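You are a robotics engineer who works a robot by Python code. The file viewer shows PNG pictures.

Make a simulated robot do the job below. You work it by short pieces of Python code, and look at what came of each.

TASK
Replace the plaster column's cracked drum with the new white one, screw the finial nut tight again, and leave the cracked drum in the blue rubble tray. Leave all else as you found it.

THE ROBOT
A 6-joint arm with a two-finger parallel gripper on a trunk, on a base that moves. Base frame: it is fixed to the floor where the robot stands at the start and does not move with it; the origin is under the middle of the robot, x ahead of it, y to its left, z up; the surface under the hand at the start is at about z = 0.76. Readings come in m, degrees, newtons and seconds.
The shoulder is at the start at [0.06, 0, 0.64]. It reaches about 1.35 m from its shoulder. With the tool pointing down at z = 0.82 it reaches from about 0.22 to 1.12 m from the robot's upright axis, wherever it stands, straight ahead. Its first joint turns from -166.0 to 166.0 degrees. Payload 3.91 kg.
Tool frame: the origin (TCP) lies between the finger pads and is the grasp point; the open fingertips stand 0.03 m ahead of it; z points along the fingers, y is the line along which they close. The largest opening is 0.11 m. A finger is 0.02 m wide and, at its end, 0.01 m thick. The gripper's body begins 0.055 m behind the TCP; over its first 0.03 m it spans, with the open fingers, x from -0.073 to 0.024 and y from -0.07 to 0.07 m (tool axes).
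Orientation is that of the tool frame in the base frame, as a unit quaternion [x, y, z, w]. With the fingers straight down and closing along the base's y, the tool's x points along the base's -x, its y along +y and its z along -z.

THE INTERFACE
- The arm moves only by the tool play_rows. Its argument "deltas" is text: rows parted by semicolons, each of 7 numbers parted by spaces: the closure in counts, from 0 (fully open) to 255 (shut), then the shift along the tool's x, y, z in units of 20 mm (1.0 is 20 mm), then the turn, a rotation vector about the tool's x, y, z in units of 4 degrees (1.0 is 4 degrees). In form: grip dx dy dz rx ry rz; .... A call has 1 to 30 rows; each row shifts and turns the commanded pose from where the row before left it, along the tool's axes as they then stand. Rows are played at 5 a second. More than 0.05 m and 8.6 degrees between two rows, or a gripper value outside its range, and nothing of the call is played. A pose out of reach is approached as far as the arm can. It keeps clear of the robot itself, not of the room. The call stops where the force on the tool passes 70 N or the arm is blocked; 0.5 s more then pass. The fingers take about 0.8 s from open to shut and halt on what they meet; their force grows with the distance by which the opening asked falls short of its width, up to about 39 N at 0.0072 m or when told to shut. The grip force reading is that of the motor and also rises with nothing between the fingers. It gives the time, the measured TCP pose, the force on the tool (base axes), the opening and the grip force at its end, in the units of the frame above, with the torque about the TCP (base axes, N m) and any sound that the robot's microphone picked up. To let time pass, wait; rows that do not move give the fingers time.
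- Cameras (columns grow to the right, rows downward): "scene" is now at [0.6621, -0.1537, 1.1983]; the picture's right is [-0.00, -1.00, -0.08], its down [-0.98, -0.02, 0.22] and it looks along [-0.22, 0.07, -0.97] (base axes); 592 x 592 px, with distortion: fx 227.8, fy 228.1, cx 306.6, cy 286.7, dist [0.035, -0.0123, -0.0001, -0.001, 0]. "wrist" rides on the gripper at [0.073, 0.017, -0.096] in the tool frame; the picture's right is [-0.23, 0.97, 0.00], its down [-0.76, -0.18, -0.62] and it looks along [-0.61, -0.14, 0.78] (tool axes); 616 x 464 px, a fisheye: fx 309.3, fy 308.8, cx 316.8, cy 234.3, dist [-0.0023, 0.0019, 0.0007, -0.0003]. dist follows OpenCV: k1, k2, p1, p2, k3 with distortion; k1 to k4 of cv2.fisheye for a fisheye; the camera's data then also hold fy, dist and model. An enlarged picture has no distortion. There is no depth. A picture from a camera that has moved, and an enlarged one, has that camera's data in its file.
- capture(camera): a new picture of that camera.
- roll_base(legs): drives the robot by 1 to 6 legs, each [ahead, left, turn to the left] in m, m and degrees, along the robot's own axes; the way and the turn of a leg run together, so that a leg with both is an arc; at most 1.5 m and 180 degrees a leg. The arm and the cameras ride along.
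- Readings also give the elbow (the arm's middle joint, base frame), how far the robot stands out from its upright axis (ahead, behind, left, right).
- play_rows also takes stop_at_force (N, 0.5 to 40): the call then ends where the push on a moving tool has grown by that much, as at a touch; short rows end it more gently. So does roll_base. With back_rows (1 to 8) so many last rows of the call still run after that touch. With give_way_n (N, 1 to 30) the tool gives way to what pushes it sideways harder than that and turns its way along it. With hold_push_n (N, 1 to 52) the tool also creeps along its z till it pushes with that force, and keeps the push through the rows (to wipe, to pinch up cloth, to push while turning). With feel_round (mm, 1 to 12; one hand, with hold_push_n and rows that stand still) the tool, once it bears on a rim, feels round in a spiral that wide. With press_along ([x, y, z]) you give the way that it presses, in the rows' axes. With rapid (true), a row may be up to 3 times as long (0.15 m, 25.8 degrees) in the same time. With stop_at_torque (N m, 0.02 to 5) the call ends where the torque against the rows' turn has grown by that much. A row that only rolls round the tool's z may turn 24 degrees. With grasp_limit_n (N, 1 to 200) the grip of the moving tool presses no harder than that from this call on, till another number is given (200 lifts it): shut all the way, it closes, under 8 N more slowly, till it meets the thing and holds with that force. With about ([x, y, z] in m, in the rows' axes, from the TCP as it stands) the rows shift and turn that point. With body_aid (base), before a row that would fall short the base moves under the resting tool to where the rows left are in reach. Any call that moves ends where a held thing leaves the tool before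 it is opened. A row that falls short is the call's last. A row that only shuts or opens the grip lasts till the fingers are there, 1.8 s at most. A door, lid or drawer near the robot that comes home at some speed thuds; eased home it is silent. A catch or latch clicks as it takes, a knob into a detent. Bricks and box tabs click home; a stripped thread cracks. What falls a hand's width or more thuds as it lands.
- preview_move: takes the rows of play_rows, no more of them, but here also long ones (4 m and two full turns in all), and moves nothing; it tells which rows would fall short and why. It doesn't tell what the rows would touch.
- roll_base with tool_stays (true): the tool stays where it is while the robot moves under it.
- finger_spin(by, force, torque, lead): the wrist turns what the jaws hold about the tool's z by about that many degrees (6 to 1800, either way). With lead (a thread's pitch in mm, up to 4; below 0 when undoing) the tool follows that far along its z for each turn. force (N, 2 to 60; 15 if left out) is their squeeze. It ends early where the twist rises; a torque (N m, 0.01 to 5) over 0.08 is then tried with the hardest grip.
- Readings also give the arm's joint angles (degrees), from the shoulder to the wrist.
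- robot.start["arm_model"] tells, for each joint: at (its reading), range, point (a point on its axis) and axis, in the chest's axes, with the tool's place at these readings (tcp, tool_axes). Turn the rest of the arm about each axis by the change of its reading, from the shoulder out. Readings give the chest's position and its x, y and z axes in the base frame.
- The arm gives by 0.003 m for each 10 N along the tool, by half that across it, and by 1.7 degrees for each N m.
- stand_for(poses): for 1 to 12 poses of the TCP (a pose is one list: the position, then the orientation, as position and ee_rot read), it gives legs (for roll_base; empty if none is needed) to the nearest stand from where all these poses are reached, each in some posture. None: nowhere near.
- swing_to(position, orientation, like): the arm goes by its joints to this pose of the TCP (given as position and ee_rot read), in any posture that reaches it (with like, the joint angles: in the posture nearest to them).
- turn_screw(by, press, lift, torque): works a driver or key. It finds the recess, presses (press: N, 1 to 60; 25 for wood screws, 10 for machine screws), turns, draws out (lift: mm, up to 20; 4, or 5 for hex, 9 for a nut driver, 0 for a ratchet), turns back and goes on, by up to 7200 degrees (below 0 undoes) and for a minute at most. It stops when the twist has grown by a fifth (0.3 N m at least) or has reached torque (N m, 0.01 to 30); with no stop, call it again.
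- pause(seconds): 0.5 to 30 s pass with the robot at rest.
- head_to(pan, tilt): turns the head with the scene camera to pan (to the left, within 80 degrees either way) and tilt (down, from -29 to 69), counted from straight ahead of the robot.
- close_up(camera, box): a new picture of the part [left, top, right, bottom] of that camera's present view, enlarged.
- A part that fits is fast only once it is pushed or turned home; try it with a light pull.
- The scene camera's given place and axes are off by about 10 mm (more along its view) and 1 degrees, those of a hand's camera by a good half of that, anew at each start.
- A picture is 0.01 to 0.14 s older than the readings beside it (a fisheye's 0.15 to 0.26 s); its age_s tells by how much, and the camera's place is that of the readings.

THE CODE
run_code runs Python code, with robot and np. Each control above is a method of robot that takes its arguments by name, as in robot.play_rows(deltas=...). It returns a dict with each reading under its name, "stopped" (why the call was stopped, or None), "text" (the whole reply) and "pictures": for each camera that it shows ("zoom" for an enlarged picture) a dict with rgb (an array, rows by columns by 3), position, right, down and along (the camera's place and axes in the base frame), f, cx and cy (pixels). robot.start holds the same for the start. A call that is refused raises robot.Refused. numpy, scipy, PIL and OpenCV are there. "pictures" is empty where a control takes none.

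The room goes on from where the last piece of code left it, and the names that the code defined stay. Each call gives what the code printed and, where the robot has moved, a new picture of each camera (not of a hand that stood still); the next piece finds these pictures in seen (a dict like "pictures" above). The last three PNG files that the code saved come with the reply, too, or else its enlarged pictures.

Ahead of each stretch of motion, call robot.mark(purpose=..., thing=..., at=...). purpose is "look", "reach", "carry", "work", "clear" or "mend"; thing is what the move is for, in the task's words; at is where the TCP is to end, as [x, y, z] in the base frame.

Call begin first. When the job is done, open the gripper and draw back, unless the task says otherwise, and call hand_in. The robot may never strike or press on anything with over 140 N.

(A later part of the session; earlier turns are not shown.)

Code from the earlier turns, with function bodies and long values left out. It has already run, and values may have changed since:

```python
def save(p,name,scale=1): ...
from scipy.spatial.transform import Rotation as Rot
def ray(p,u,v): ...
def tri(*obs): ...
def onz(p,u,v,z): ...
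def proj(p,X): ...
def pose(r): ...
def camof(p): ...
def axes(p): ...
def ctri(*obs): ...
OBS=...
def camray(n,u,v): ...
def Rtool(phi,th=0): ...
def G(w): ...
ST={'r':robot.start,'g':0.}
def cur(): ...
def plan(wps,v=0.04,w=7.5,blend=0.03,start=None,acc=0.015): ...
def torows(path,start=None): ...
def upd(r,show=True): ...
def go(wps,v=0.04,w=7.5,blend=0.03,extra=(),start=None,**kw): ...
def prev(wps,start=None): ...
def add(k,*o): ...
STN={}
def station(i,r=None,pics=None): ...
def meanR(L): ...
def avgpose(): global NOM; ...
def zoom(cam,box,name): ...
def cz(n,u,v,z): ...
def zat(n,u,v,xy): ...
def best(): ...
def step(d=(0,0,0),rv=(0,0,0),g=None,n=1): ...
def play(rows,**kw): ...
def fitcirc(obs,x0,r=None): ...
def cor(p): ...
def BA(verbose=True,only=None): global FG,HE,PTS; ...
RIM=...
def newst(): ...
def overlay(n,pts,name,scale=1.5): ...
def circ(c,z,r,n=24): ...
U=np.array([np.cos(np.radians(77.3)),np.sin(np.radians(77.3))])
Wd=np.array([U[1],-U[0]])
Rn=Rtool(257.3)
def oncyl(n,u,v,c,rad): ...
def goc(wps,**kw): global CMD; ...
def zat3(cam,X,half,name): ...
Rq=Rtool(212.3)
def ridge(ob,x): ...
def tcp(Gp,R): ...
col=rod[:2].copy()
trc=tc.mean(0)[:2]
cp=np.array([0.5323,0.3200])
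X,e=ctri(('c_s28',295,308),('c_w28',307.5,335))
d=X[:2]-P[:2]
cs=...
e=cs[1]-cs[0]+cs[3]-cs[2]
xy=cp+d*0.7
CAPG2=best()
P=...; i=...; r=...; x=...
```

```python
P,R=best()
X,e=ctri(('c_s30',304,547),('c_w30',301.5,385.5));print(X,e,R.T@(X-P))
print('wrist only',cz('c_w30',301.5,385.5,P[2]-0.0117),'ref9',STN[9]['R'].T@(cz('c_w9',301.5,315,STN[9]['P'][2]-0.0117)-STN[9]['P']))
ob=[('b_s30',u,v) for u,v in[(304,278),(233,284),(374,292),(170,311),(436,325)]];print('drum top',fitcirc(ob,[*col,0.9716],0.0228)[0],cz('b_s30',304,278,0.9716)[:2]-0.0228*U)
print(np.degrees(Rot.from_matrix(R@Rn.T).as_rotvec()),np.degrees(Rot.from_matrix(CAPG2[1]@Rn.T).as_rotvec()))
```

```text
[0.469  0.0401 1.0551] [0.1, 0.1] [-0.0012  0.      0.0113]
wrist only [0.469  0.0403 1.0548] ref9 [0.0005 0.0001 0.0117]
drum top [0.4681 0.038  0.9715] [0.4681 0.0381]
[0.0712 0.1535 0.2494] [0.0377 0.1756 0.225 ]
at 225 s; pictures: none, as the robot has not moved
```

```python
x=x+[-0.001,-0.002]
r=goc([([*x,1.0605],Rn,None,0.003)],extra=step(n=1))
i=newst();P,R=best();h=P+R@np.array([-0.0012,0,0.0435]);print('hole bottom',h,h[:2]-col)
d=col-h[:2]
if np.linalg.norm(d)<0.002:
    x=x+0.6*d
    r=goc([([*x,1.058],Rn,None,0.002),([*x,1.05],Rn,None,0.003),([*x,1.02],Rn,None,0.008),([*x,1.008],Rn,None,0.002)],blend=0.002,stop_at_force=8)
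    i=newst();P,R=best()
    zat3('scene',[*col,1.0],140,'c_s%d'%i);zat3('wrist',[*col,1.004],110,'c_w%d'%i)
```

```text
3 rows; stopped: None miss mm [ 0.6745 -0.227  -0.2   ]
t: 225.4
position: [0.4672, 0.0358, 1.0603]
ee_rot: [-0.626, 0.78, 0.001, 0.0]
force: [0.7, -0.1, -1.6]
wrist_torque: [0.0, 0.02, 0.0]
grip_width: 0.0557
grip_force: 28.0
joint angles: [-5.1, -18.0, 0.0, 107.7, 0.1, 90.4, -72.5]
joints allow a turn about the tool's z of: [240.0, -100.0]
robot x, y, heading: [0.0007, -0.0014, -0.1]
station 31 [0.4675 0.0361 1.0608]
hole bottom [0.4677 0.0373 1.0173] [-0.0003 -0.0007]
15 rows; stopped: stopped in row 7: the force on the tool changed by as much as was asked; the commanded pose now lies on the row's line, as far along as the tool got miss mm [ 0.6095  1.2272 38.7   ]
t: 227.4
position: [0.4673, 0.0377, 1.0467]
ee_rot: [-0.626, 0.78, 0.001, 0.0]
force: [0.8, -0.7, 0.1]
wrist_torque: [-0.02, -0.01, 0.01]
grip_width: 0.0557
grip_force: 27.4
joint angles: [-5.3, -18.1, 0.0, 109.3, 0.0, 88.9, -72.4]
joints allow a turn about the tool's z of: [240.0, -100.0]
robot x, y, heading: [0.0007, -0.0014, -0.1]
stopped in row 7: the force on the tool changed by as much as was asked; the commanded pose now lies on the row's line, as far along as the tool got
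station 32 [0.4674 0.0374 1.0467]
at 227 s; pictures: scene, wrist, c_s32.png, c_w32.png
```

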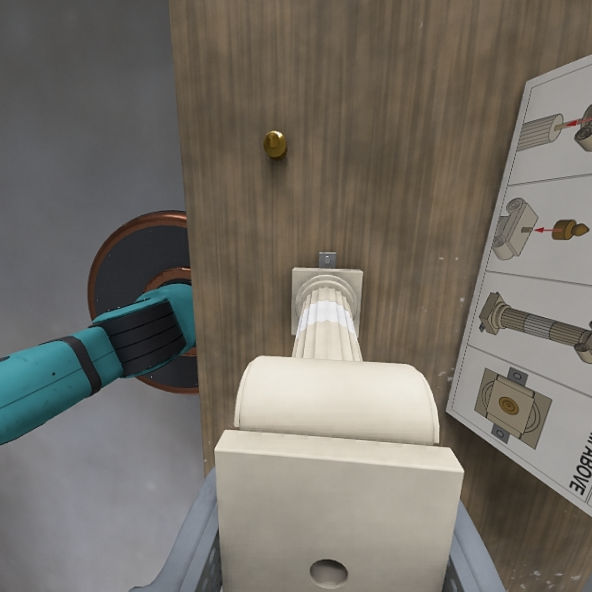

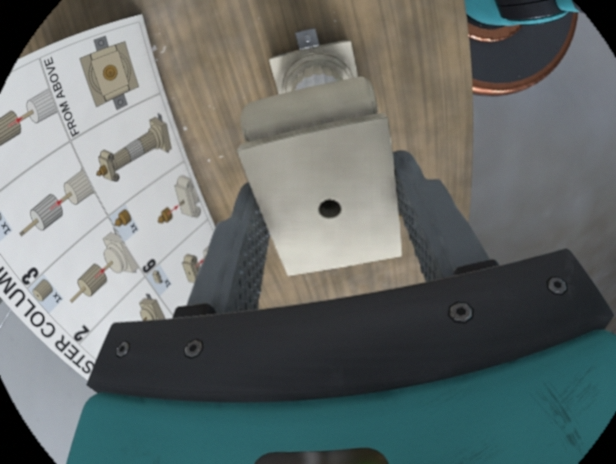

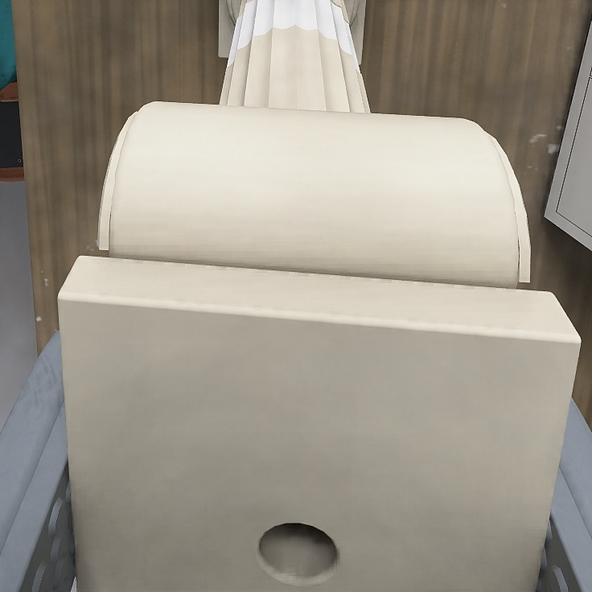

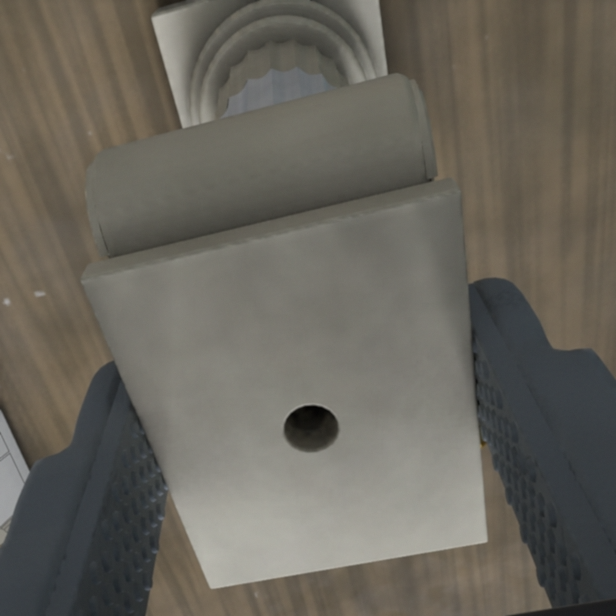

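```python
h=P+R@np.array([-0.0012,0,0.0435]);d=col-h[:2];print(h,d)
CMD=(np.array([*x,P[2]]),Rn);x=x+d
r=goc([([*x,P[2]],Rn,None,0.001),([*x,1.04],Rn,None,0.0015),([*x,1.02],Rn,None,0.008),([*x,1.008],Rn,None,0.002)],blend=0.0,stop_at_force=10)
i=newst();P,R=best()
zat3('scene',[*col,1.0],140,'c_s%d'%i);zat3('wrist',[*col,1.004],110,'c_w%d'%i)
```

```text
[0.4676 0.0387 1.0032] [ 0.0003 -0.0006]
16 rows; stopped: stopped in row 16: the force on the tool changed by as much as was asked; the commanded pose now lies on the row's line, as far along as the tool got miss mm [-0.1118  1.263   6.7   ]
t: 231.4
position: [0.4669, 0.0371, 1.0147]
ee_rot: [-0.626, 0.78, 0.001, 0.0]
force: [0.2, -0.3, 0.6]
wrist_torque: [0.01, -0.08, 0.0]
grip_width: 0.0557
grip_force: 28.0
joint angles: [-5.1, -18.1, 0.0, 112.6, 0.1, 85.6, -72.5]
joints allow a turn about the tool's z of: [240.0, -100.0]
robot x, y, heading: [0.0007, -0.0014, -0.1]
stopped in row 16: the force on the tool changed by as much as was asked; the commanded pose now lies on the row's line, as far along as the tool got
station 33 [0.4676 0.0363 1.015 ]
at 231 s; pictures: scene, wrist, c_s33.png, c_w33.png
```

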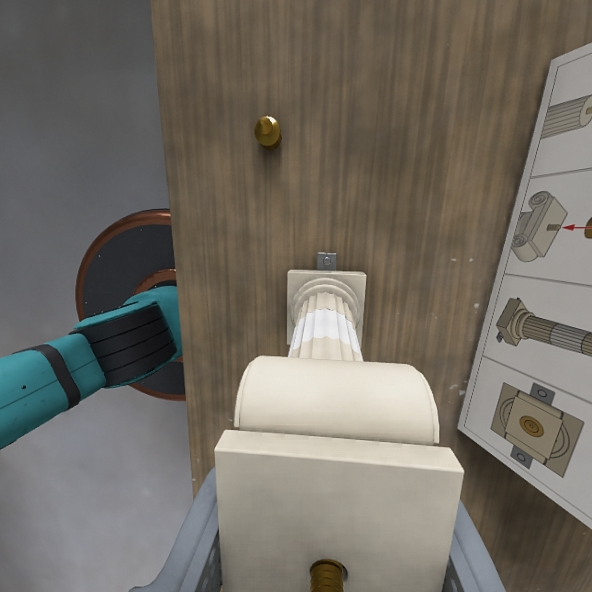

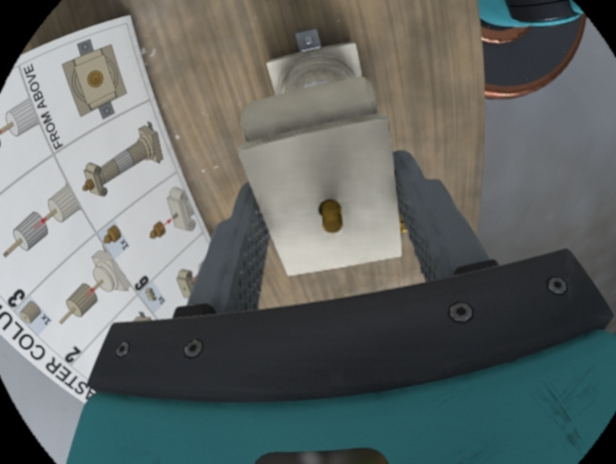

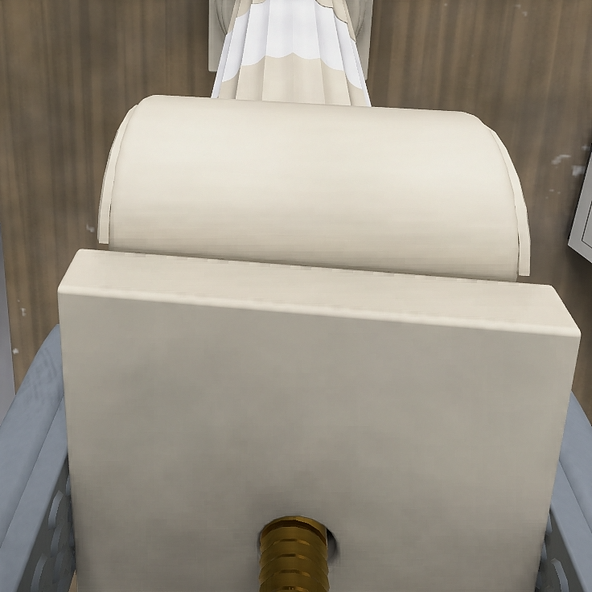

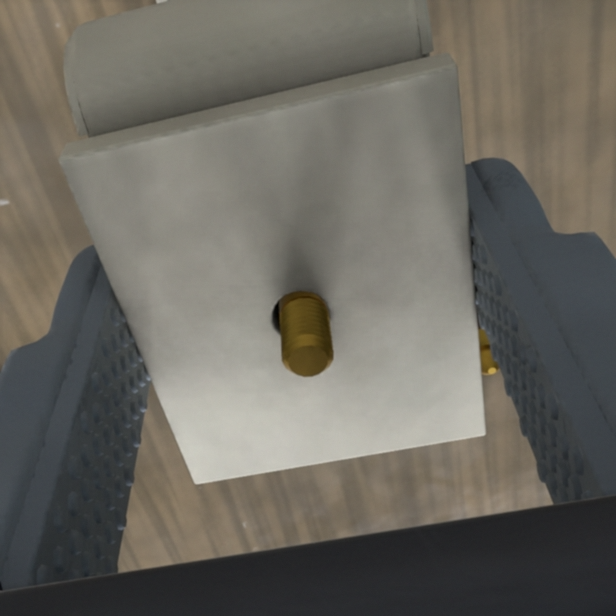

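```python
CMD=(np.array([*x,P[2]]),Rn)
robot.mark(purpose='clear',thing='capital',at=[*col,1.075])
play(step(g=G(0.072)))
npos=np.array([0.4425,0.2445])
robot.mark(purpose='reach',thing='finial nut',at=[*npos,0.7925])
r=goc([([*x,1.08],Rn,None),([*(col+0.08*U-0.02*Wd),1.08],Rn,None),([*npos,1.0],Rn,G(0.06)),([*npos,0.83],Rn,G(0.042))],blend=0.025)
i=newst()
zat3('scene',[*npos,0.775],65,'n_s%d'%i);zat3('wrist',[*npos,0.775],45,'n_w%d'%i)
```

```text
stopped: None
t: 232.0
position: [0.4668, 0.0368, 1.0145]
ee_rot: [-0.626, 0.78, 0.001, 0.0]
force: [-0.3, -0.4, -0.6]
mean force: [0.21, -0.23, 0.21]
wrist_torque: [-0.02, 0.01, 0.01]
grip_width: 0.0717
grip_force: 0.1
joint angles: [-5.0, -18.2, 0.0, 112.6, 0.1, 85.6, -72.6]
joints allow a turn about the tool's z of: [240.0, -100.0]
robot x, y, heading: [0.0007, -0.0014, -0.1]
14 rows; stopped: None miss mm [-1.1  0.3 -1.1]
t: 235.3
position: [0.4414, 0.2448, 0.8289]
ee_rot: [-0.627, 0.779, -0.001, -0.002]
force: [0.3, 0.6, 0.6]
wrist_torque: [0.03, -0.02, -0.01]
grip_width: 0.0435
grip_force: 0.1
joint angles: [-32.8, -10.3, 0.0, 126.1, -0.2, 64.2, -44.6]
joints allow a turn about the tool's z of: [210.0, -120.0]
robot x, y, heading: [0.0007, -0.0014, -0.1]
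station 34 [0.4423 0.2444 0.8288]
at 235 s; pictures: scene, wrist, n_s34.png, n_w34.png
```

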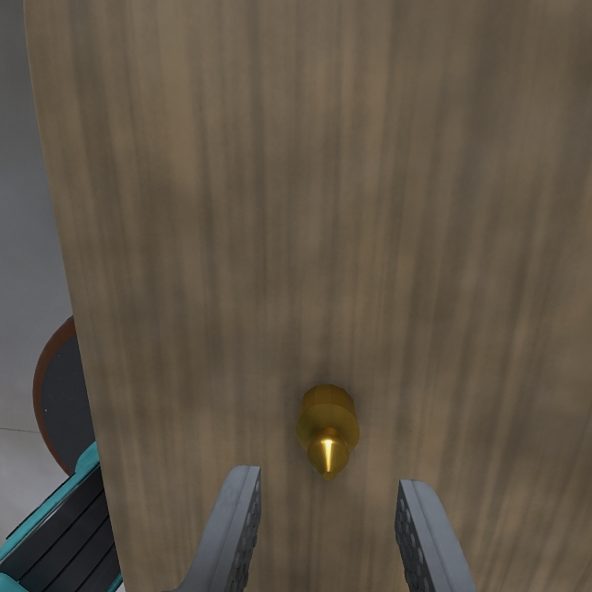

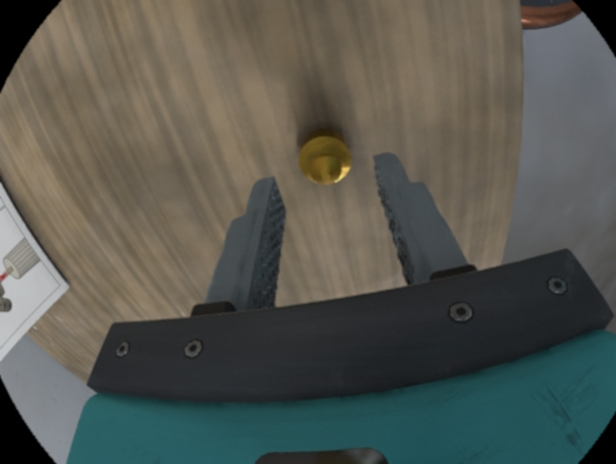

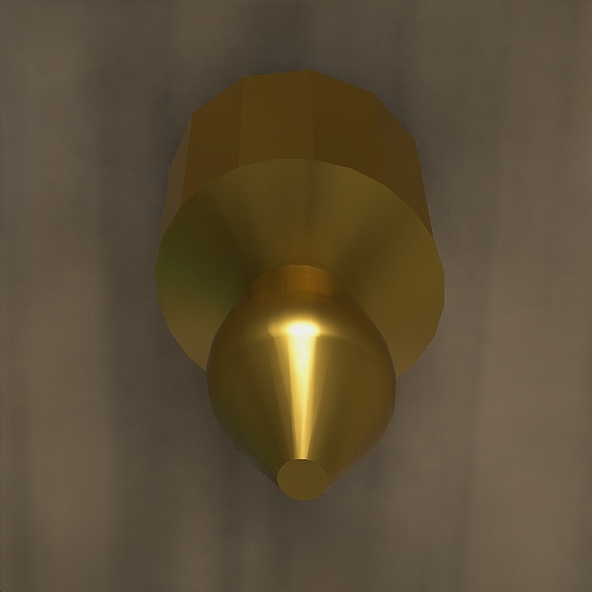

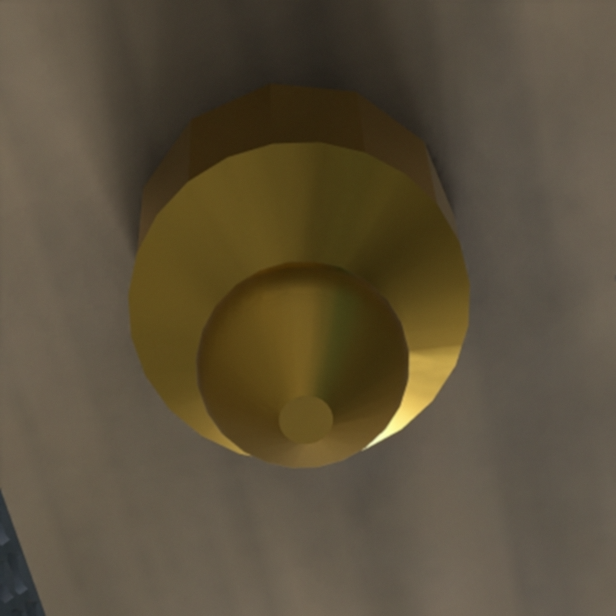

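```python
X,e=ctri(('n_s34',302.5,479.5),('n_w34',306,419));P,R=best();d=X[:2]-P[:2];print(X,e,d)
assert np.linalg.norm(d)<0.004
xy=npos+d*0.8
r=goc([([*xy,0.7935],Rn,G(0.036))],v=0.012)
r=play(step(g=255),grasp_limit_n=30)
i=newst();P,R=best();NG=best()
zat3('scene',[*P[:2],0.77],100,'n_s%d'%i);zat3('wrist',[*P[:2],0.775],60,'n_w%d'%i)
if 0.024<r['grip_width']<0.03:
    robot.mark(purpose='carry',thing='finial nut',at=[*col,1.045])
    x=col+[-0.0004,-0.0003];Rs=Rtool(335)
    r=goc([([*xy,0.84],Rn,None),([*xy,1.0],Rtool(290),None),([*(col+0.08*U-0.02*Wd),1.09],Rtool(320),None),([*x,1.09],Rs,None),([*x,1.057],Rs,None,0.015)],blend=0.022,extra=step(n=2))
    i=newst();P,R=best()
    zat3('scene',[*col,1.022],100,'n_s%d'%i);zat3('wrist',[*col,1.03],60,'n_w%d'%i)
```

```text
[0.4428 0.2442 0.7921] [0.1, 0.1] [ 0.0005 -0.0003]
4 rows; stopped: None miss mm [-1.3922  1.6183  0.3   ]
t: 236.5
position: [0.4415, 0.2459, 0.7938]
ee_rot: [-0.627, 0.779, -0.001, -0.003]
force: [-0.3, -0.1, -0.6]
wrist_torque: [0.03, -0.01, 0.0]
grip_width: 0.0373
grip_force: 0.1
joint angles: [-32.8, -8.7, 0.0, 128.7, -0.2, 60.1, -44.6]
joints allow a turn about the tool's z of: [210.0, -120.0]
robot x, y, heading: [0.0007, -0.0014, -0.1]
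stopped: None
t: 237.3
position: [0.442, 0.2446, 0.7933]
ee_rot: [-0.626, 0.78, 0.001, -0.001]
force: [0.4, 0.5, 1.6]
mean force: [0.17, 0.2, 0.43]
wrist_torque: [0.03, 0.01, -0.03]
grip_width: 0.027
grip_force: 27.0
joint angles: [-32.7, -8.8, 0.0, 128.7, 0.1, 60.1, -44.9]
joints allow a turn about the tool's z of: [210.0, -120.0]
robot x, y, heading: [0.0007, -0.0014, -0.1]
station 35 [0.4426 0.2446 0.7933]
18 rows; stopped: None miss mm [ 1.6745  0.973  -1.6   ]
t: 241.0
position: [0.4692, 0.0387, 1.0554]
ee_rot: [0.976, -0.216, 0.001, 0.001]
force: [-1.0, 0.2, -1.0]
mean force: [0.44, 0.22, -1.2]
wrist_torque: [-0.02, -0.01, -0.03]
grip_width: 0.027
grip_force: 27.1
joint angles: [-5.5, -18.0, 0.0, 108.2, -0.1, 89.6, -149.6]
joints allow a turn about the tool's z of: [320.0, -20.0]
robot x, y, heading: [0.0007, -0.0014, -0.1]
station 36 [0.4689 0.0382 1.0557]
at 241 s; pictures: scene, wrist, n_w35.png, n_s36.png, n_w36.png
```

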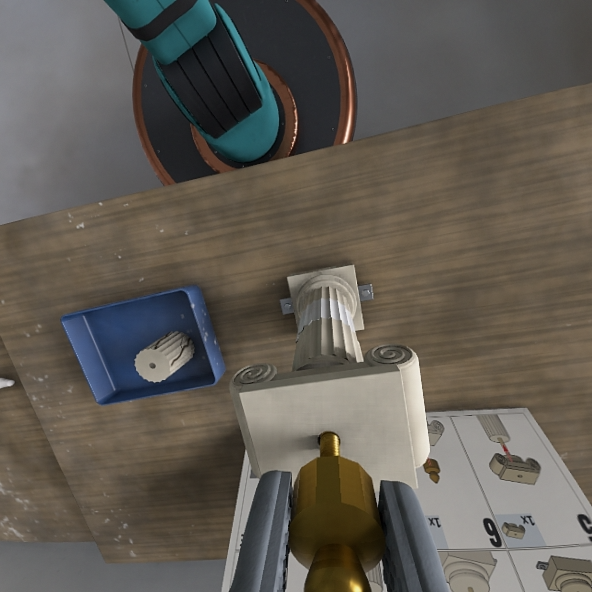

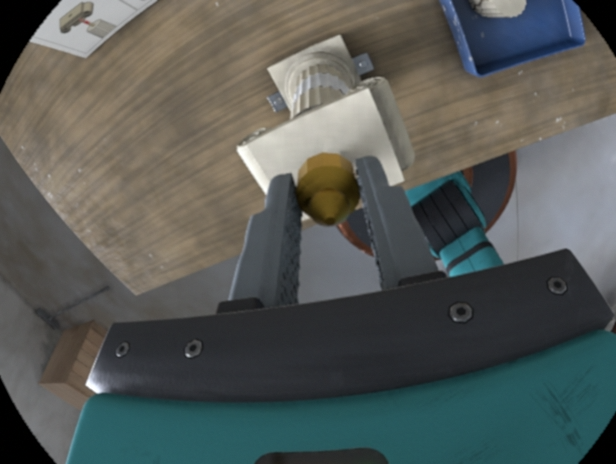

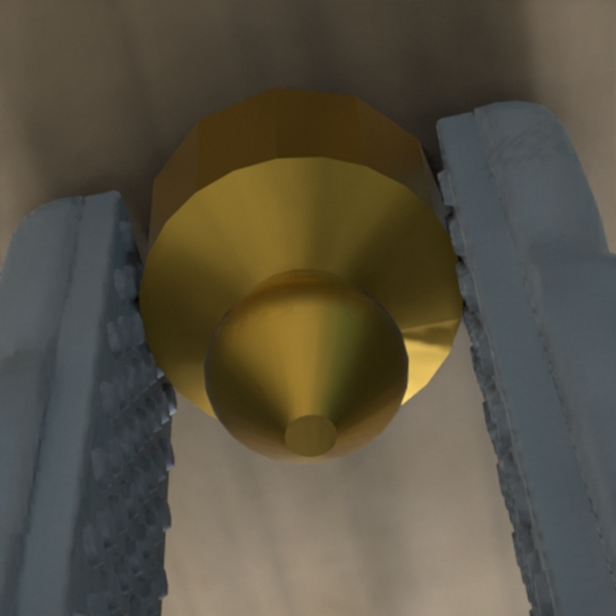

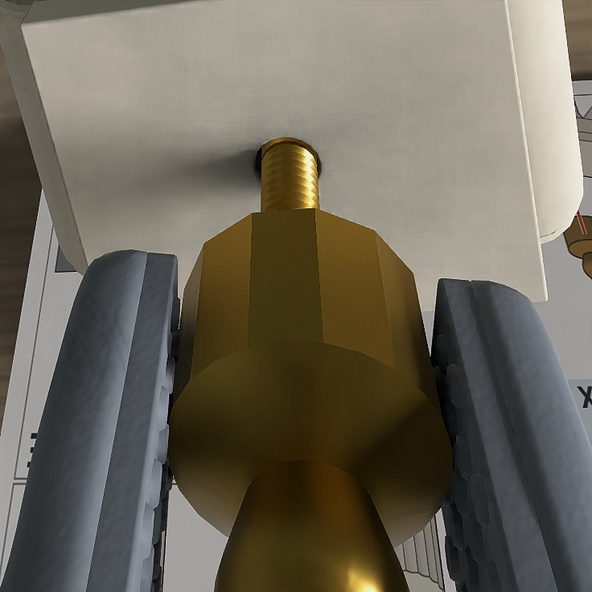

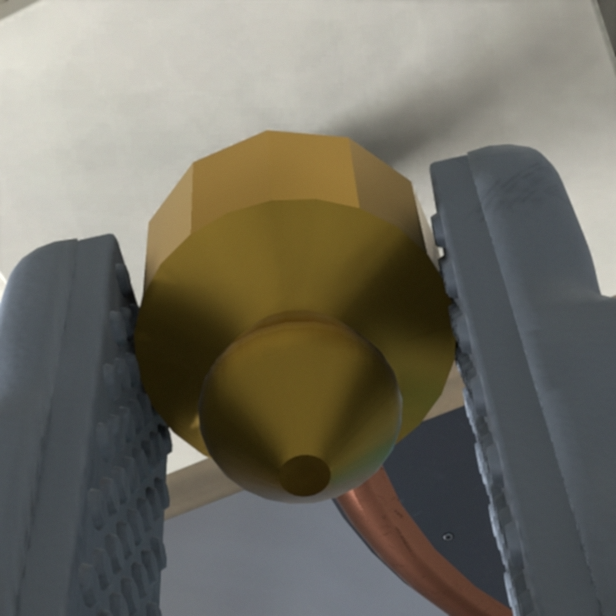

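```python
ob=[('n_s36',u,v) for u,v in[(253,212),(316,208),(375,231),(413,274),(204,243)]]+[('n_w36',u,v) for u,v in[(268,130),(349,138),(412,183),(194,162),(148,225)]]
xb,e=fitcirc(ob,[*col,1.021],0.0139);P,R=best();print(xb,R.T@(xb-P),e.round(2))
z,_=zat('n_s36',290.5,195,col);print('rod',cz('n_s36',290.5,195,z),cz('n_s36',288,161,1.0033))
d=col-xb[:2];print(d);assert np.linalg.norm(d)<0.003
x=x+d
r=goc([([*x,1.053],Rs,None,0.002),([*x,1.040],Rs,None,0.0015)],blend=0.001,stop_at_force=4)
i=newst();P,R=best();print('nut bottom',P+R@(STN[36]['R'].T@(xb-STN[36]['P'])))
zat3('scene',[*col,1.012],100,'n_s%d'%i);zat3('wrist',[*col,1.02],60,'n_w%d'%i)
```

```text
[0.4695 0.038  1.0221] [ 0.0005 -0.0001  0.0336] [ 0.    0.    0.02  0.06 -0.08 -0.    0.03  0.09 -0.05 -0.02]
rod [0.4678 0.0378 1.0089] [0.4678 0.0376 1.0033]
[-0.0015  0.    ]
12 rows; stopped: stopped in row 8: the force on the tool changed by as much as was asked; the commanded pose now lies on the row's line, as far along as the tool got miss mm [-0.2861  0.2407  8.7   ]
t: 243.2
position: [0.4657, 0.038, 1.0487]
ee_rot: [0.976, -0.216, 0.001, 0.0]
force: [0.8, -0.1, -0.5]
wrist_torque: [0.01, -0.05, -0.02]
grip_width: 0.027
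grip_force: 26.5
joint angles: [-5.4, -18.2, 0.0, 109.2, -0.1, 88.9, -149.7]
joints allow a turn about the tool's z of: [320.0, -20.0]
robot x, y, heading: [0.0007, -0.0014, -0.1]
stopped in row 8: the force on the tool changed by as much as was asked; the commanded pose now lies on the row's line, as far along as the tool got
station 37 [0.4667 0.0376 1.0485]
nut bottom [0.4673 0.0374 1.0149]
at 243 s; pictures: scene, wrist, n_s37.png, n_w37.png
```

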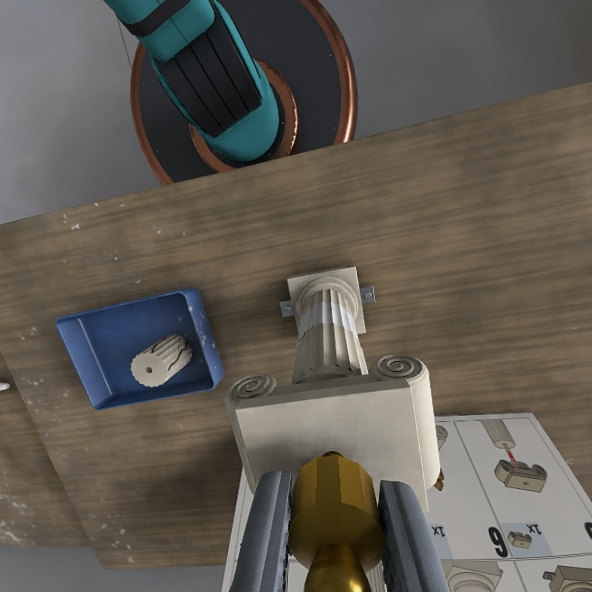

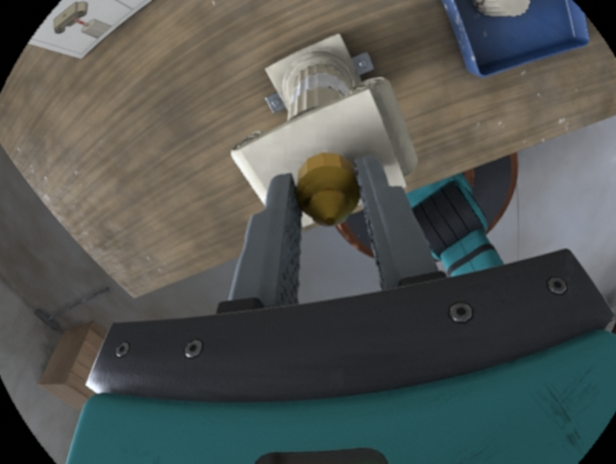

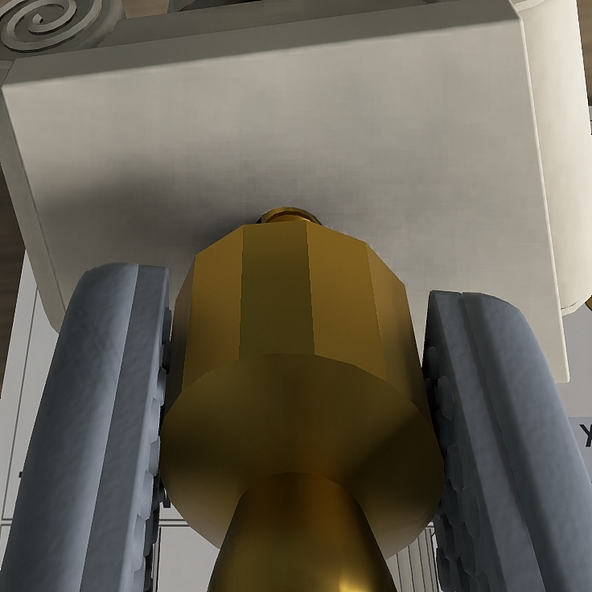

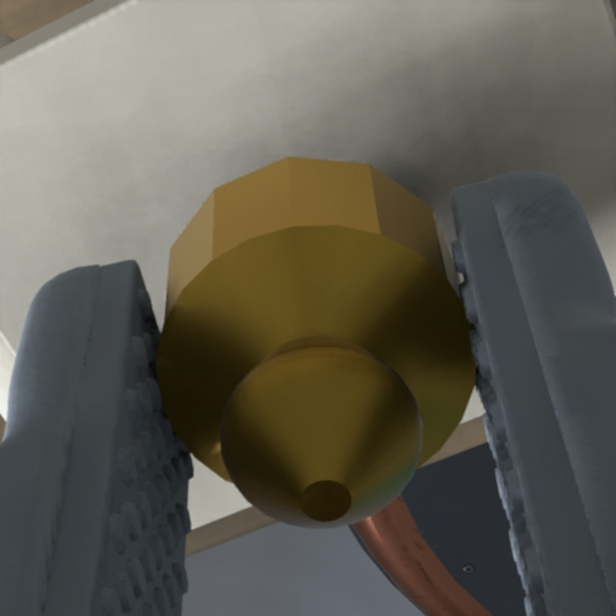

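```python
ob=[('n_s37',u,v) for u,v in[(245,224),(307,221),(367,243),(405,287),(196,255)]]+[('n_w37',u,v) for u,v in[(289,156),(370,164),(433,209),(215,188),(170,251)]]
xb,e=fitcirc(ob,[*col,1.015],0.0139);P,R=best();print(xb,R.T@(xb-P),e.round(2))
print('abacus corners 36',cz('n_s36',21,28,1.0033),cz('n_s36',547,301,1.0033),' 37',cz('n_s37',3,87,1.0033),cz('n_s37',568,381,1.0033))
for u,v in [(289,208)]:
    X=cz('n_s37',u,v,1.0033);o=cor('n_s37')['position'];dd=(X-o)[:2];print('hole centre from near edge',X[:2]+0.0045*dd/np.linalg.norm(dd))
X=cz('n_s36',288,137,1.0033);o=cor('n_s36')['position'];dd=(X-o)[:2];print('same, 36',X[:2]+0.0045*dd/np.linalg.norm(dd))
print(np.degrees(Rot.from_matrix(R@Rs.T).as_rotvec()))
```

```text
[0.4673 0.0374 1.015 ] [ 0.0006 -0.0001  0.0336] [ 0.03 -0.09  0.11  0.1  -0.11  0.01  0.04  0.12 -0.04 -0.08]
abacus corners 36 [0.4344 0.0104 1.0033] [0.5027 0.0638 1.0033]  37 [0.4343 0.0104 1.0033] [0.5032 0.0637 1.0033]
hole centre from near edge [0.4688 0.0371]
same, 36 [0.4683 0.0375]
[-0.1028 -0.1236  0.0259]
at 243 s; pictures: none, as the robot has not moved
```

```python
robot.mark(purpose='work',thing='finial nut',at=[*col,1.045])
r=play(step(n=5),hold_push_n=6,feel_round=2)
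i=newst();P,R=best();NB=np.array([0.0006,-0.0001,0.0336]);print('nut bottom',P+R@NB)
zat3('scene',[*col,1.012],100,'n_s%d'%i);zat3('wrist',[*col,1.02],60,'n_w%d'%i)
```

```text
stopped: stopped in row 5: it sank and bears again, or is held from two sides; the commanded pose is now the measured one
t: 248.1
position: [0.4672, 0.0393, 1.0429]
ee_rot: [0.976, -0.216, -0.002, 0.0]
force: [-3.5, -1.6, 0.0]
mean force: [1.86, 0.54, 3.88]
wrist_torque: [-0.02, 0.11, -0.01]
grip_width: 0.027
grip_force: 26.7
joint angles: [-5.4, -18.1, 0.0, 109.7, 0.0, 88.5, -149.6]
joints allow a turn about the tool's z of: [320.0, -20.0]
the tool went since the first touch: [0.0002, 0.0, 0.0]
robot x, y, heading: [0.0007, -0.0014, -0.1]
stopped in row 5: it sank and bears again, or is held from two sides; the commanded pose is now the measured one
station 38 [0.4675 0.0383 1.0425]
nut bottom [0.4679 0.0382 1.0089]
at 248 s; pictures: scene, wrist, n_s38.png, n_w38.png
```

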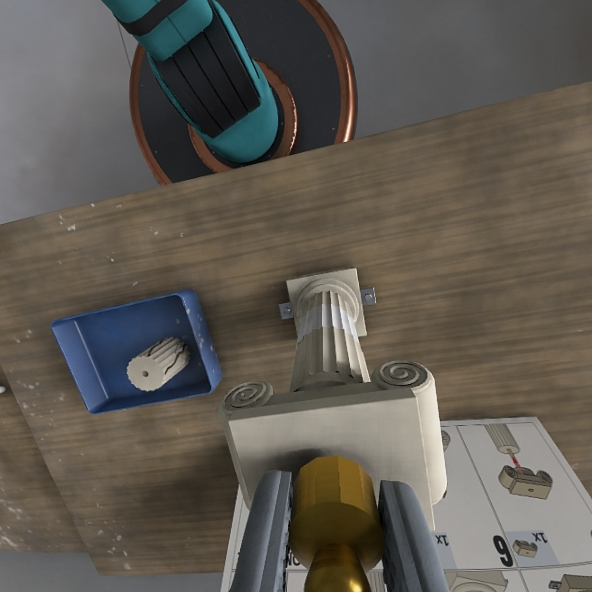

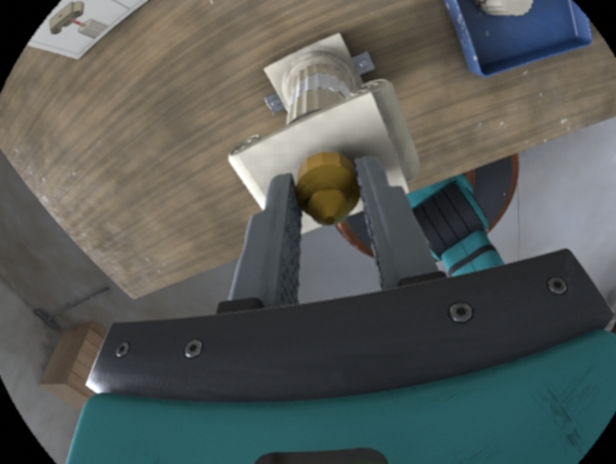

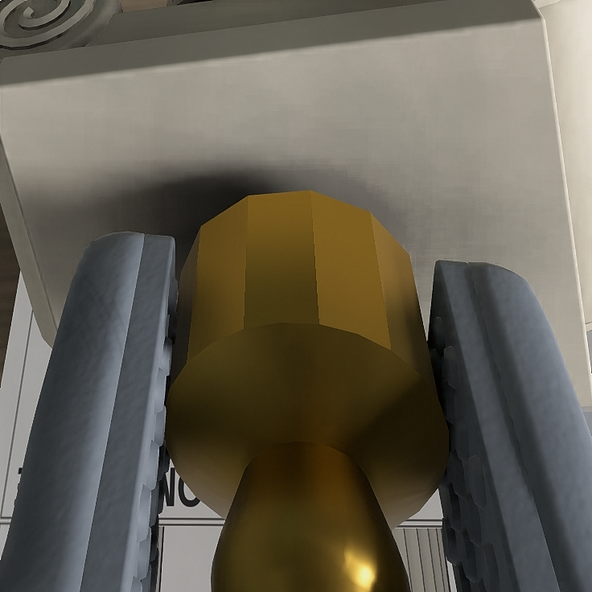

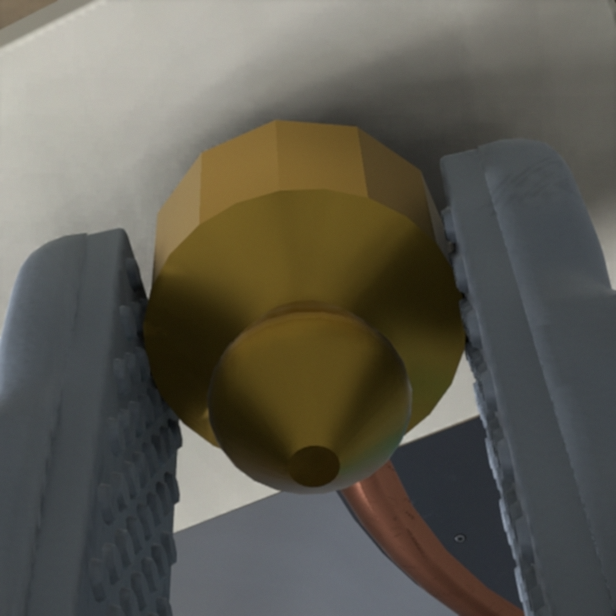

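```python
robot.mark(purpose='work',thing='finial nut',at=[*col,1.0415])
r=play(step(rv=(0,0,300),n=15),hold_push_n=4,stop_at_torque=0.3)
i=newst();P,R=best();print('nut bottom',P+R@NB)
zat3('scene',[*col,1.012],100,'n_s%d'%i);zat3('wrist',[*col,1.012],85,'n_w%d'%i)
```

```text
stopped: None
t: 252.5
position: [0.4672, 0.0377, 1.0413]
ee_rot: [0.954, 0.3, -0.002, 0.002]
force: [-4.3, -4.3, 3.4]
wrist_torque: [-0.19, 0.11, 0.03]
grip_width: 0.0269
grip_force: 27.1
joint angles: [-5.5, -18.1, 0.0, 109.8, -0.4, 88.3, 150.6]
joints allow a turn about the tool's z of: [20.0, -320.0]
robot x, y, heading: [0.0006, -0.0014, -0.1]
station 39 [0.4672 0.0374 1.0412]
nut bottom [0.4676 0.0376 1.0076]
at 252 s; pictures: scene, wrist, n_s39.png, n_w39.png
```

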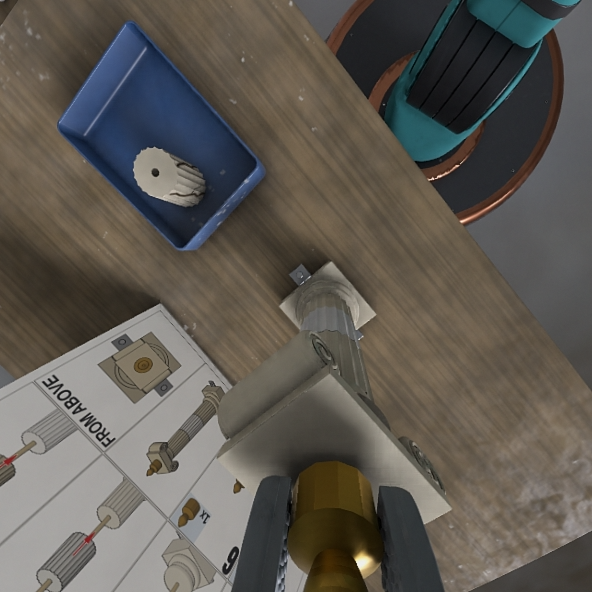

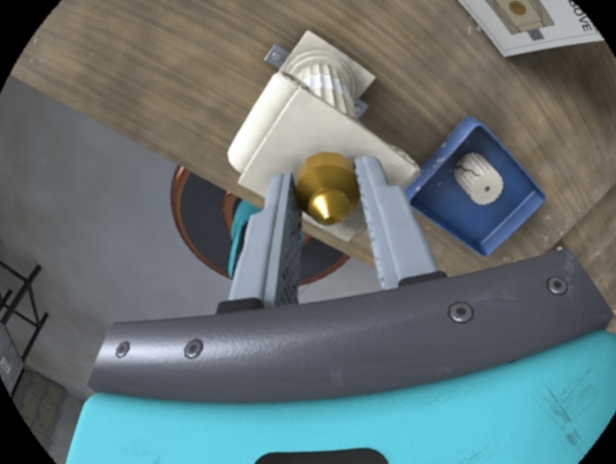

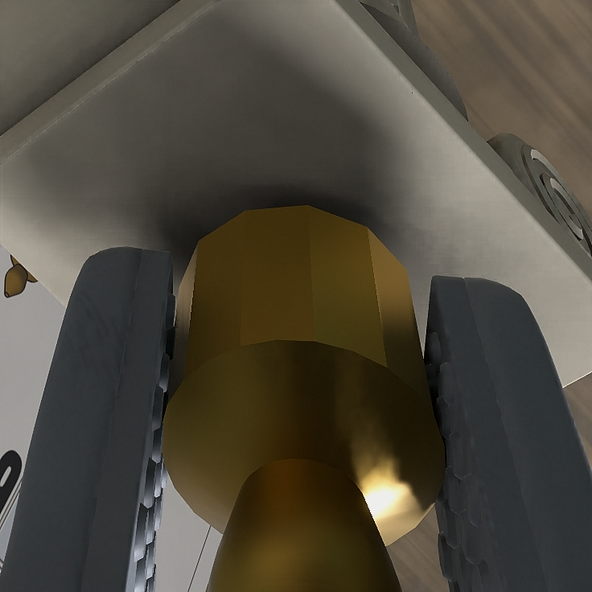

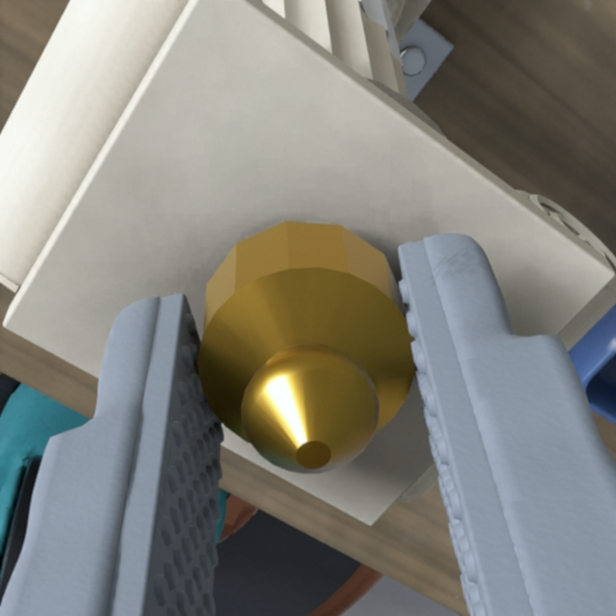

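```python
robot.mark(purpose='work',thing='finial nut',at=[*col,1.037])
r=upd(robot.finger_spin(by=1600,force=20,torque=0.5,lead=1.25));print(r['stopped'])
i=newst();P,R=best()
zat3('scene',[*col,1.012],100,'n_s%d'%i);zat3('wrist',[*col,1.012],95,'n_w%d'%i)
```

```text
t: 309.5
position: [0.4694, 0.0378, 1.0387]
ee_rot: [0.414, 0.91, 0.0, -0.003]
force: [0.4, 0.1, -0.3]
mean force: [0.47, 0.06, 0.1]
wrist_torque: [0.01, 0.01, -0.01]
grip_width: 0.0418
grip_force: 0.0
joint angles: [-5.2, -18.0, 0.0, 110.1, 0.2, 88.0, 54.3]
robot x, y, heading: [0.0007, -0.0014, -0.1]
fingers rolled: 1146.0
strokes: 9
stopped: it turns too hard, or the strokes slip, at about 0.39 N m
it turns too hard, or the strokes slip, at about 0.39 N m
station 40 [0.4685 0.0378 1.0376]
at 310 s; pictures: scene, wrist, n_s40.png, n_w40.png
```

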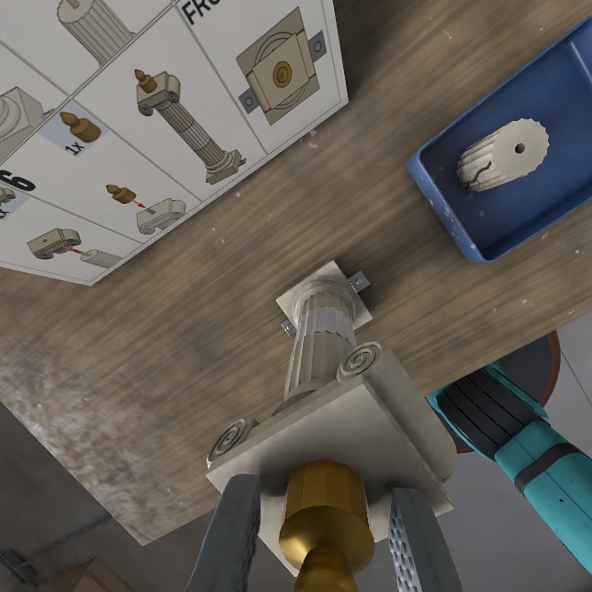

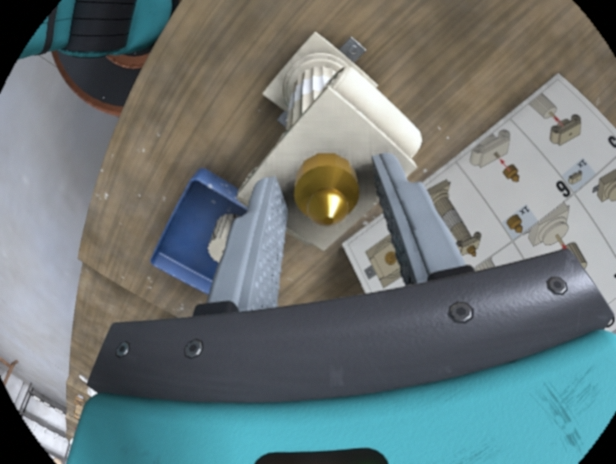

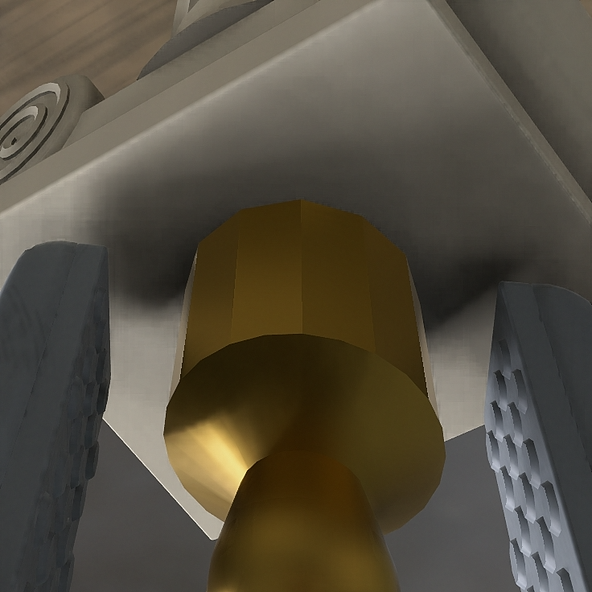

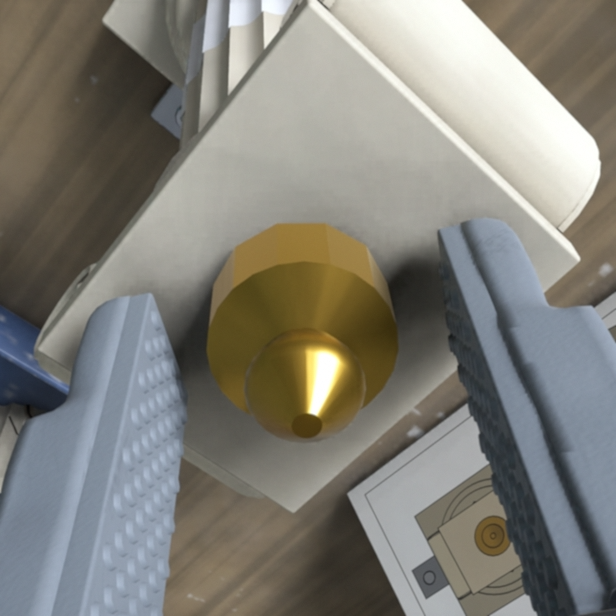

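```python
add('e1',('n_w40',294,512),('S40',454,508));add('e2',('n_w40',579,259),('S40',219,494));add('e3',('n_w40',35,353),('S40',363,377));add('e4',('n_w40',309,6),('n_s40',212,540))
for k in('e1','e2','e3','e4'): OBS.pop(k)
c1=ctri(('n_w40',294,512),('S40',363,383));c4=ctri(('n_w40',309,6),('n_s40',212,540));c3=ctri(('n_w40',35,353),('S40',454,508));print(c1,c3,c4)
za=np.mean([c3[0][2],c4[0][2]])
cs=[cz('n_w40',u,v,za) for u,v in[(294,512),(579,259),(35,353),(309,6)]];e=cs[1]-cs[0]+cs[3]-cs[2];print(np.array(cs),'yaw',np.degrees(np.arctan2(e[1],e[0])),np.linalg.norm(e)/2)
obb=[('n_s40',u,v) for u,v in[(302,199),(241,210),(361,217),(406,254),(198,244)]]+[('n_w40',u,v) for u,v in[(276,223),(325,223),(367,246),(234,248),(212,287)]]
obt=[('n_s40',u,v) for u,v in[(301,334),(231,347),(374,352),(164,435),(445,452)]]+[('n_w40',u,v) for u,v in[(276,264),(328,264),(207,338),(399,338),(233,288),(373,288)]]
xb,e=fitcirc(obb,[*col,1.004],0.0139);xt,e2=fitcirc(obt,[*col,1.018],0.0139);print('bottom',xb,'top',xt,'abacus',za,e.round(2),e2.round(2))
def phase(ob,x):
    a=np.array([np.degrees(np.arctan2(*(cz(n,u,v,x[2])[:2]-x[:2])[::-1])) for n,u,v in ob]);return np.degrees(np.angle(np.exp(1j*np.radians(a*12)).mean()))/12%30
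x2=fitcirc(RIM['b2'],[*col,1.004],0.0139)[0]
print('at start: bottom',x2,'top',fitcirc(RIM['t2'],[*col,1.018],0.0139)[0],'abacus',np.mean([PTS['ab%d'%j][2] for j in(1,2,3,4)]),'phase',phase(RIM['b2'],x2),'now',phase(obb,xb))
```

```text
(array([ 0.4878, -0.0013,  1.0034]), [0.1, 0.1]) (array([0.4336, 0.0102, 1.0037]), [0.4, 0.4]) (array([0.4481, 0.0759, 1.0035]), [0.1, 0.1])
[[ 0.4877 -0.0011  1.0036]
 [ 0.5019  0.0643  1.0036]
 [ 0.4334  0.0097  1.0036]
 [ 0.4482  0.0759  1.0036]] yaw 77.55908942486057 0.06737136771065619
bottom [0.4675 0.0378 1.0036] top [0.4675 0.0377 1.0175] abacus 1.0035917462381616 [ 0.08 -0.07 -0.11  0.19 -0.04  0.01  0.    0.18 -0.13  0.04] [ 0.04 -0.29  0.23 -0.12  0.03  0.1  -0.   -0.06  0.34 -0.04 -0.01]
at start: bottom [0.4681 0.0381 1.0033] top [0.4679 0.0379 1.0173] abacus 1.0031389687282375 phase 17.086506263934858 now 13.023340167926952
at 310 s; pictures: none, as the robot has not moved
```

```python
P,R=best();end=[*(col-0.06*U-0.02*Wd),1.16]
robot.mark(purpose='clear',thing='finial nut',at=end)
ST['g']=G(0.042)
r=go([([*P[:2],1.11],R,G(0.08)),(end,R,0)],start=(P,R),blend=0.025)
i=newst()
zat3('scene',[*col,0.95],100,'f_s');zat3('wrist',[*col,0.95],70,'f_w');zat3('scene',[*trc,0.78],80,'f_t')
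print('tray rim speck now',proj(cor('f_t'),[0.3988,-0.1316,0.794]),'sheet corner',proj(cor('S%d'%i),PTS['shbr']))
```

```text
7 rows; stopped: None miss mm [ 0.0759 -0.2918 -0.1   ]
t: 311.4
position: [0.4353, -0.0164, 1.1599]
ee_rot: [0.415, 0.91, 0.003, -0.004]
force: [0.0, -0.2, 0.1]
wrist_torque: [0.01, 0.0, -0.03]
grip_width: 0.1101
grip_force: 0.0
joint angles: [2.7, -19.4, 0.0, 98.3, 0.4, 101.4, 46.4]
joints allow a turn about the tool's z of: [120.0, -210.0]
robot x, y, heading: [0.0007, -0.0014, -0.1]
station 41 [ 0.4351 -0.0164  1.1597]
tray rim speck now [171.1699 521.3515] sheet corner [304.4696 156.9428]
at 311 s; pictures: scene, wrist, f_s.png, f_w.png, f_t.png
```

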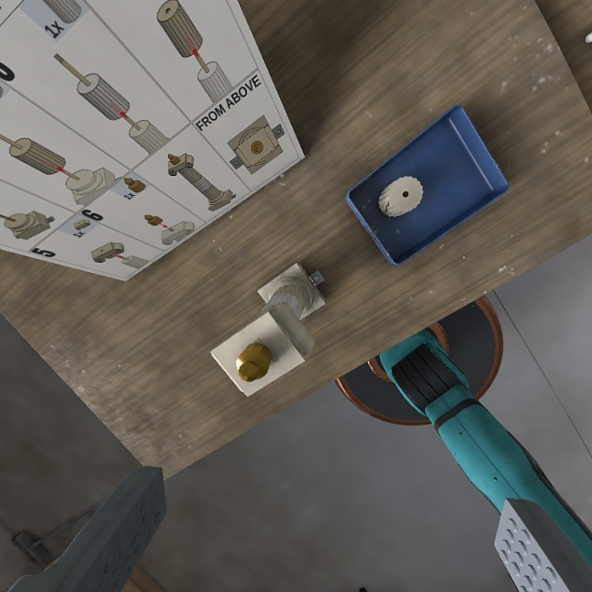

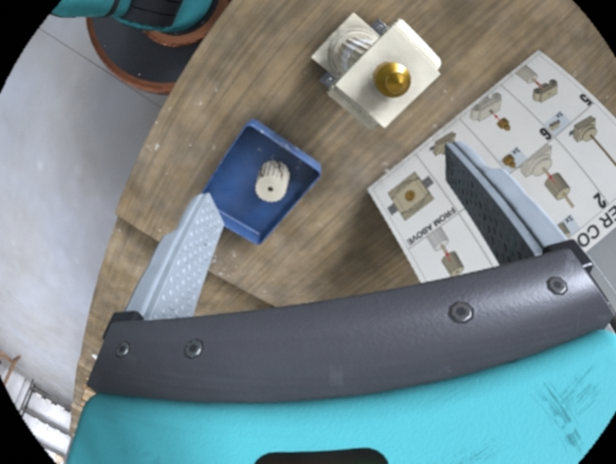

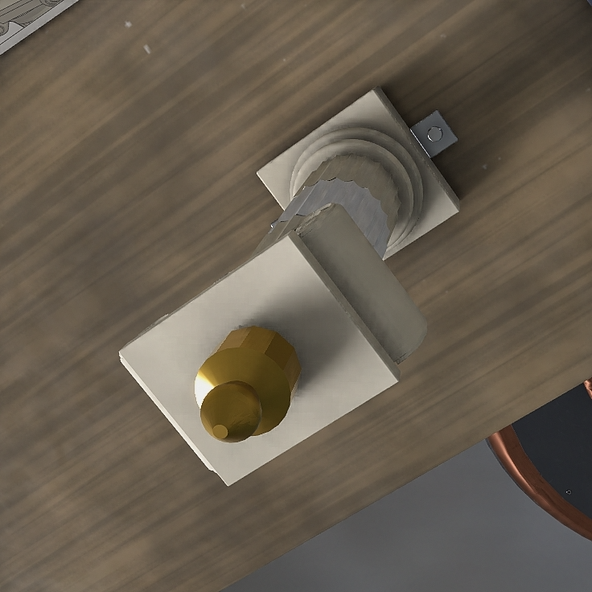

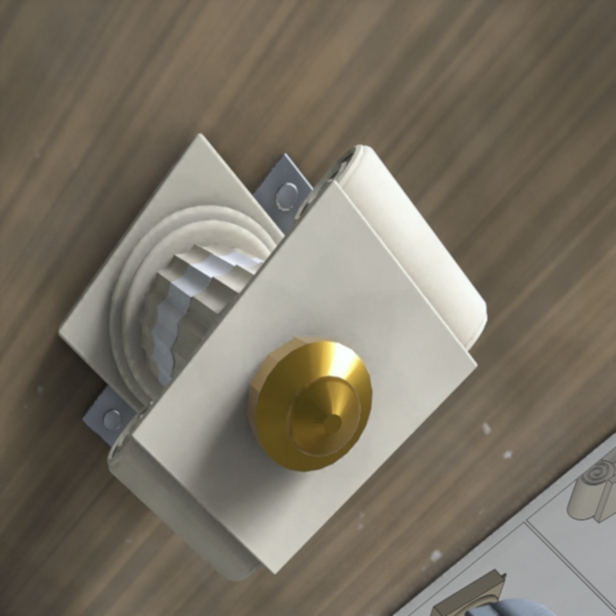

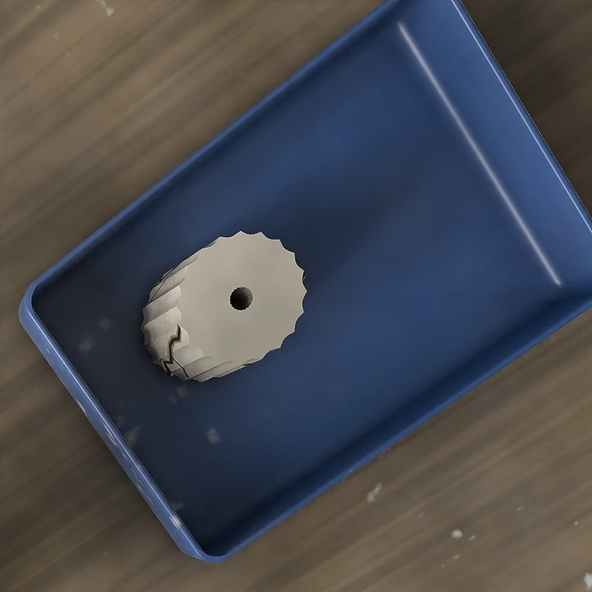

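Request:
hand_in()

```text
Handed in.
```

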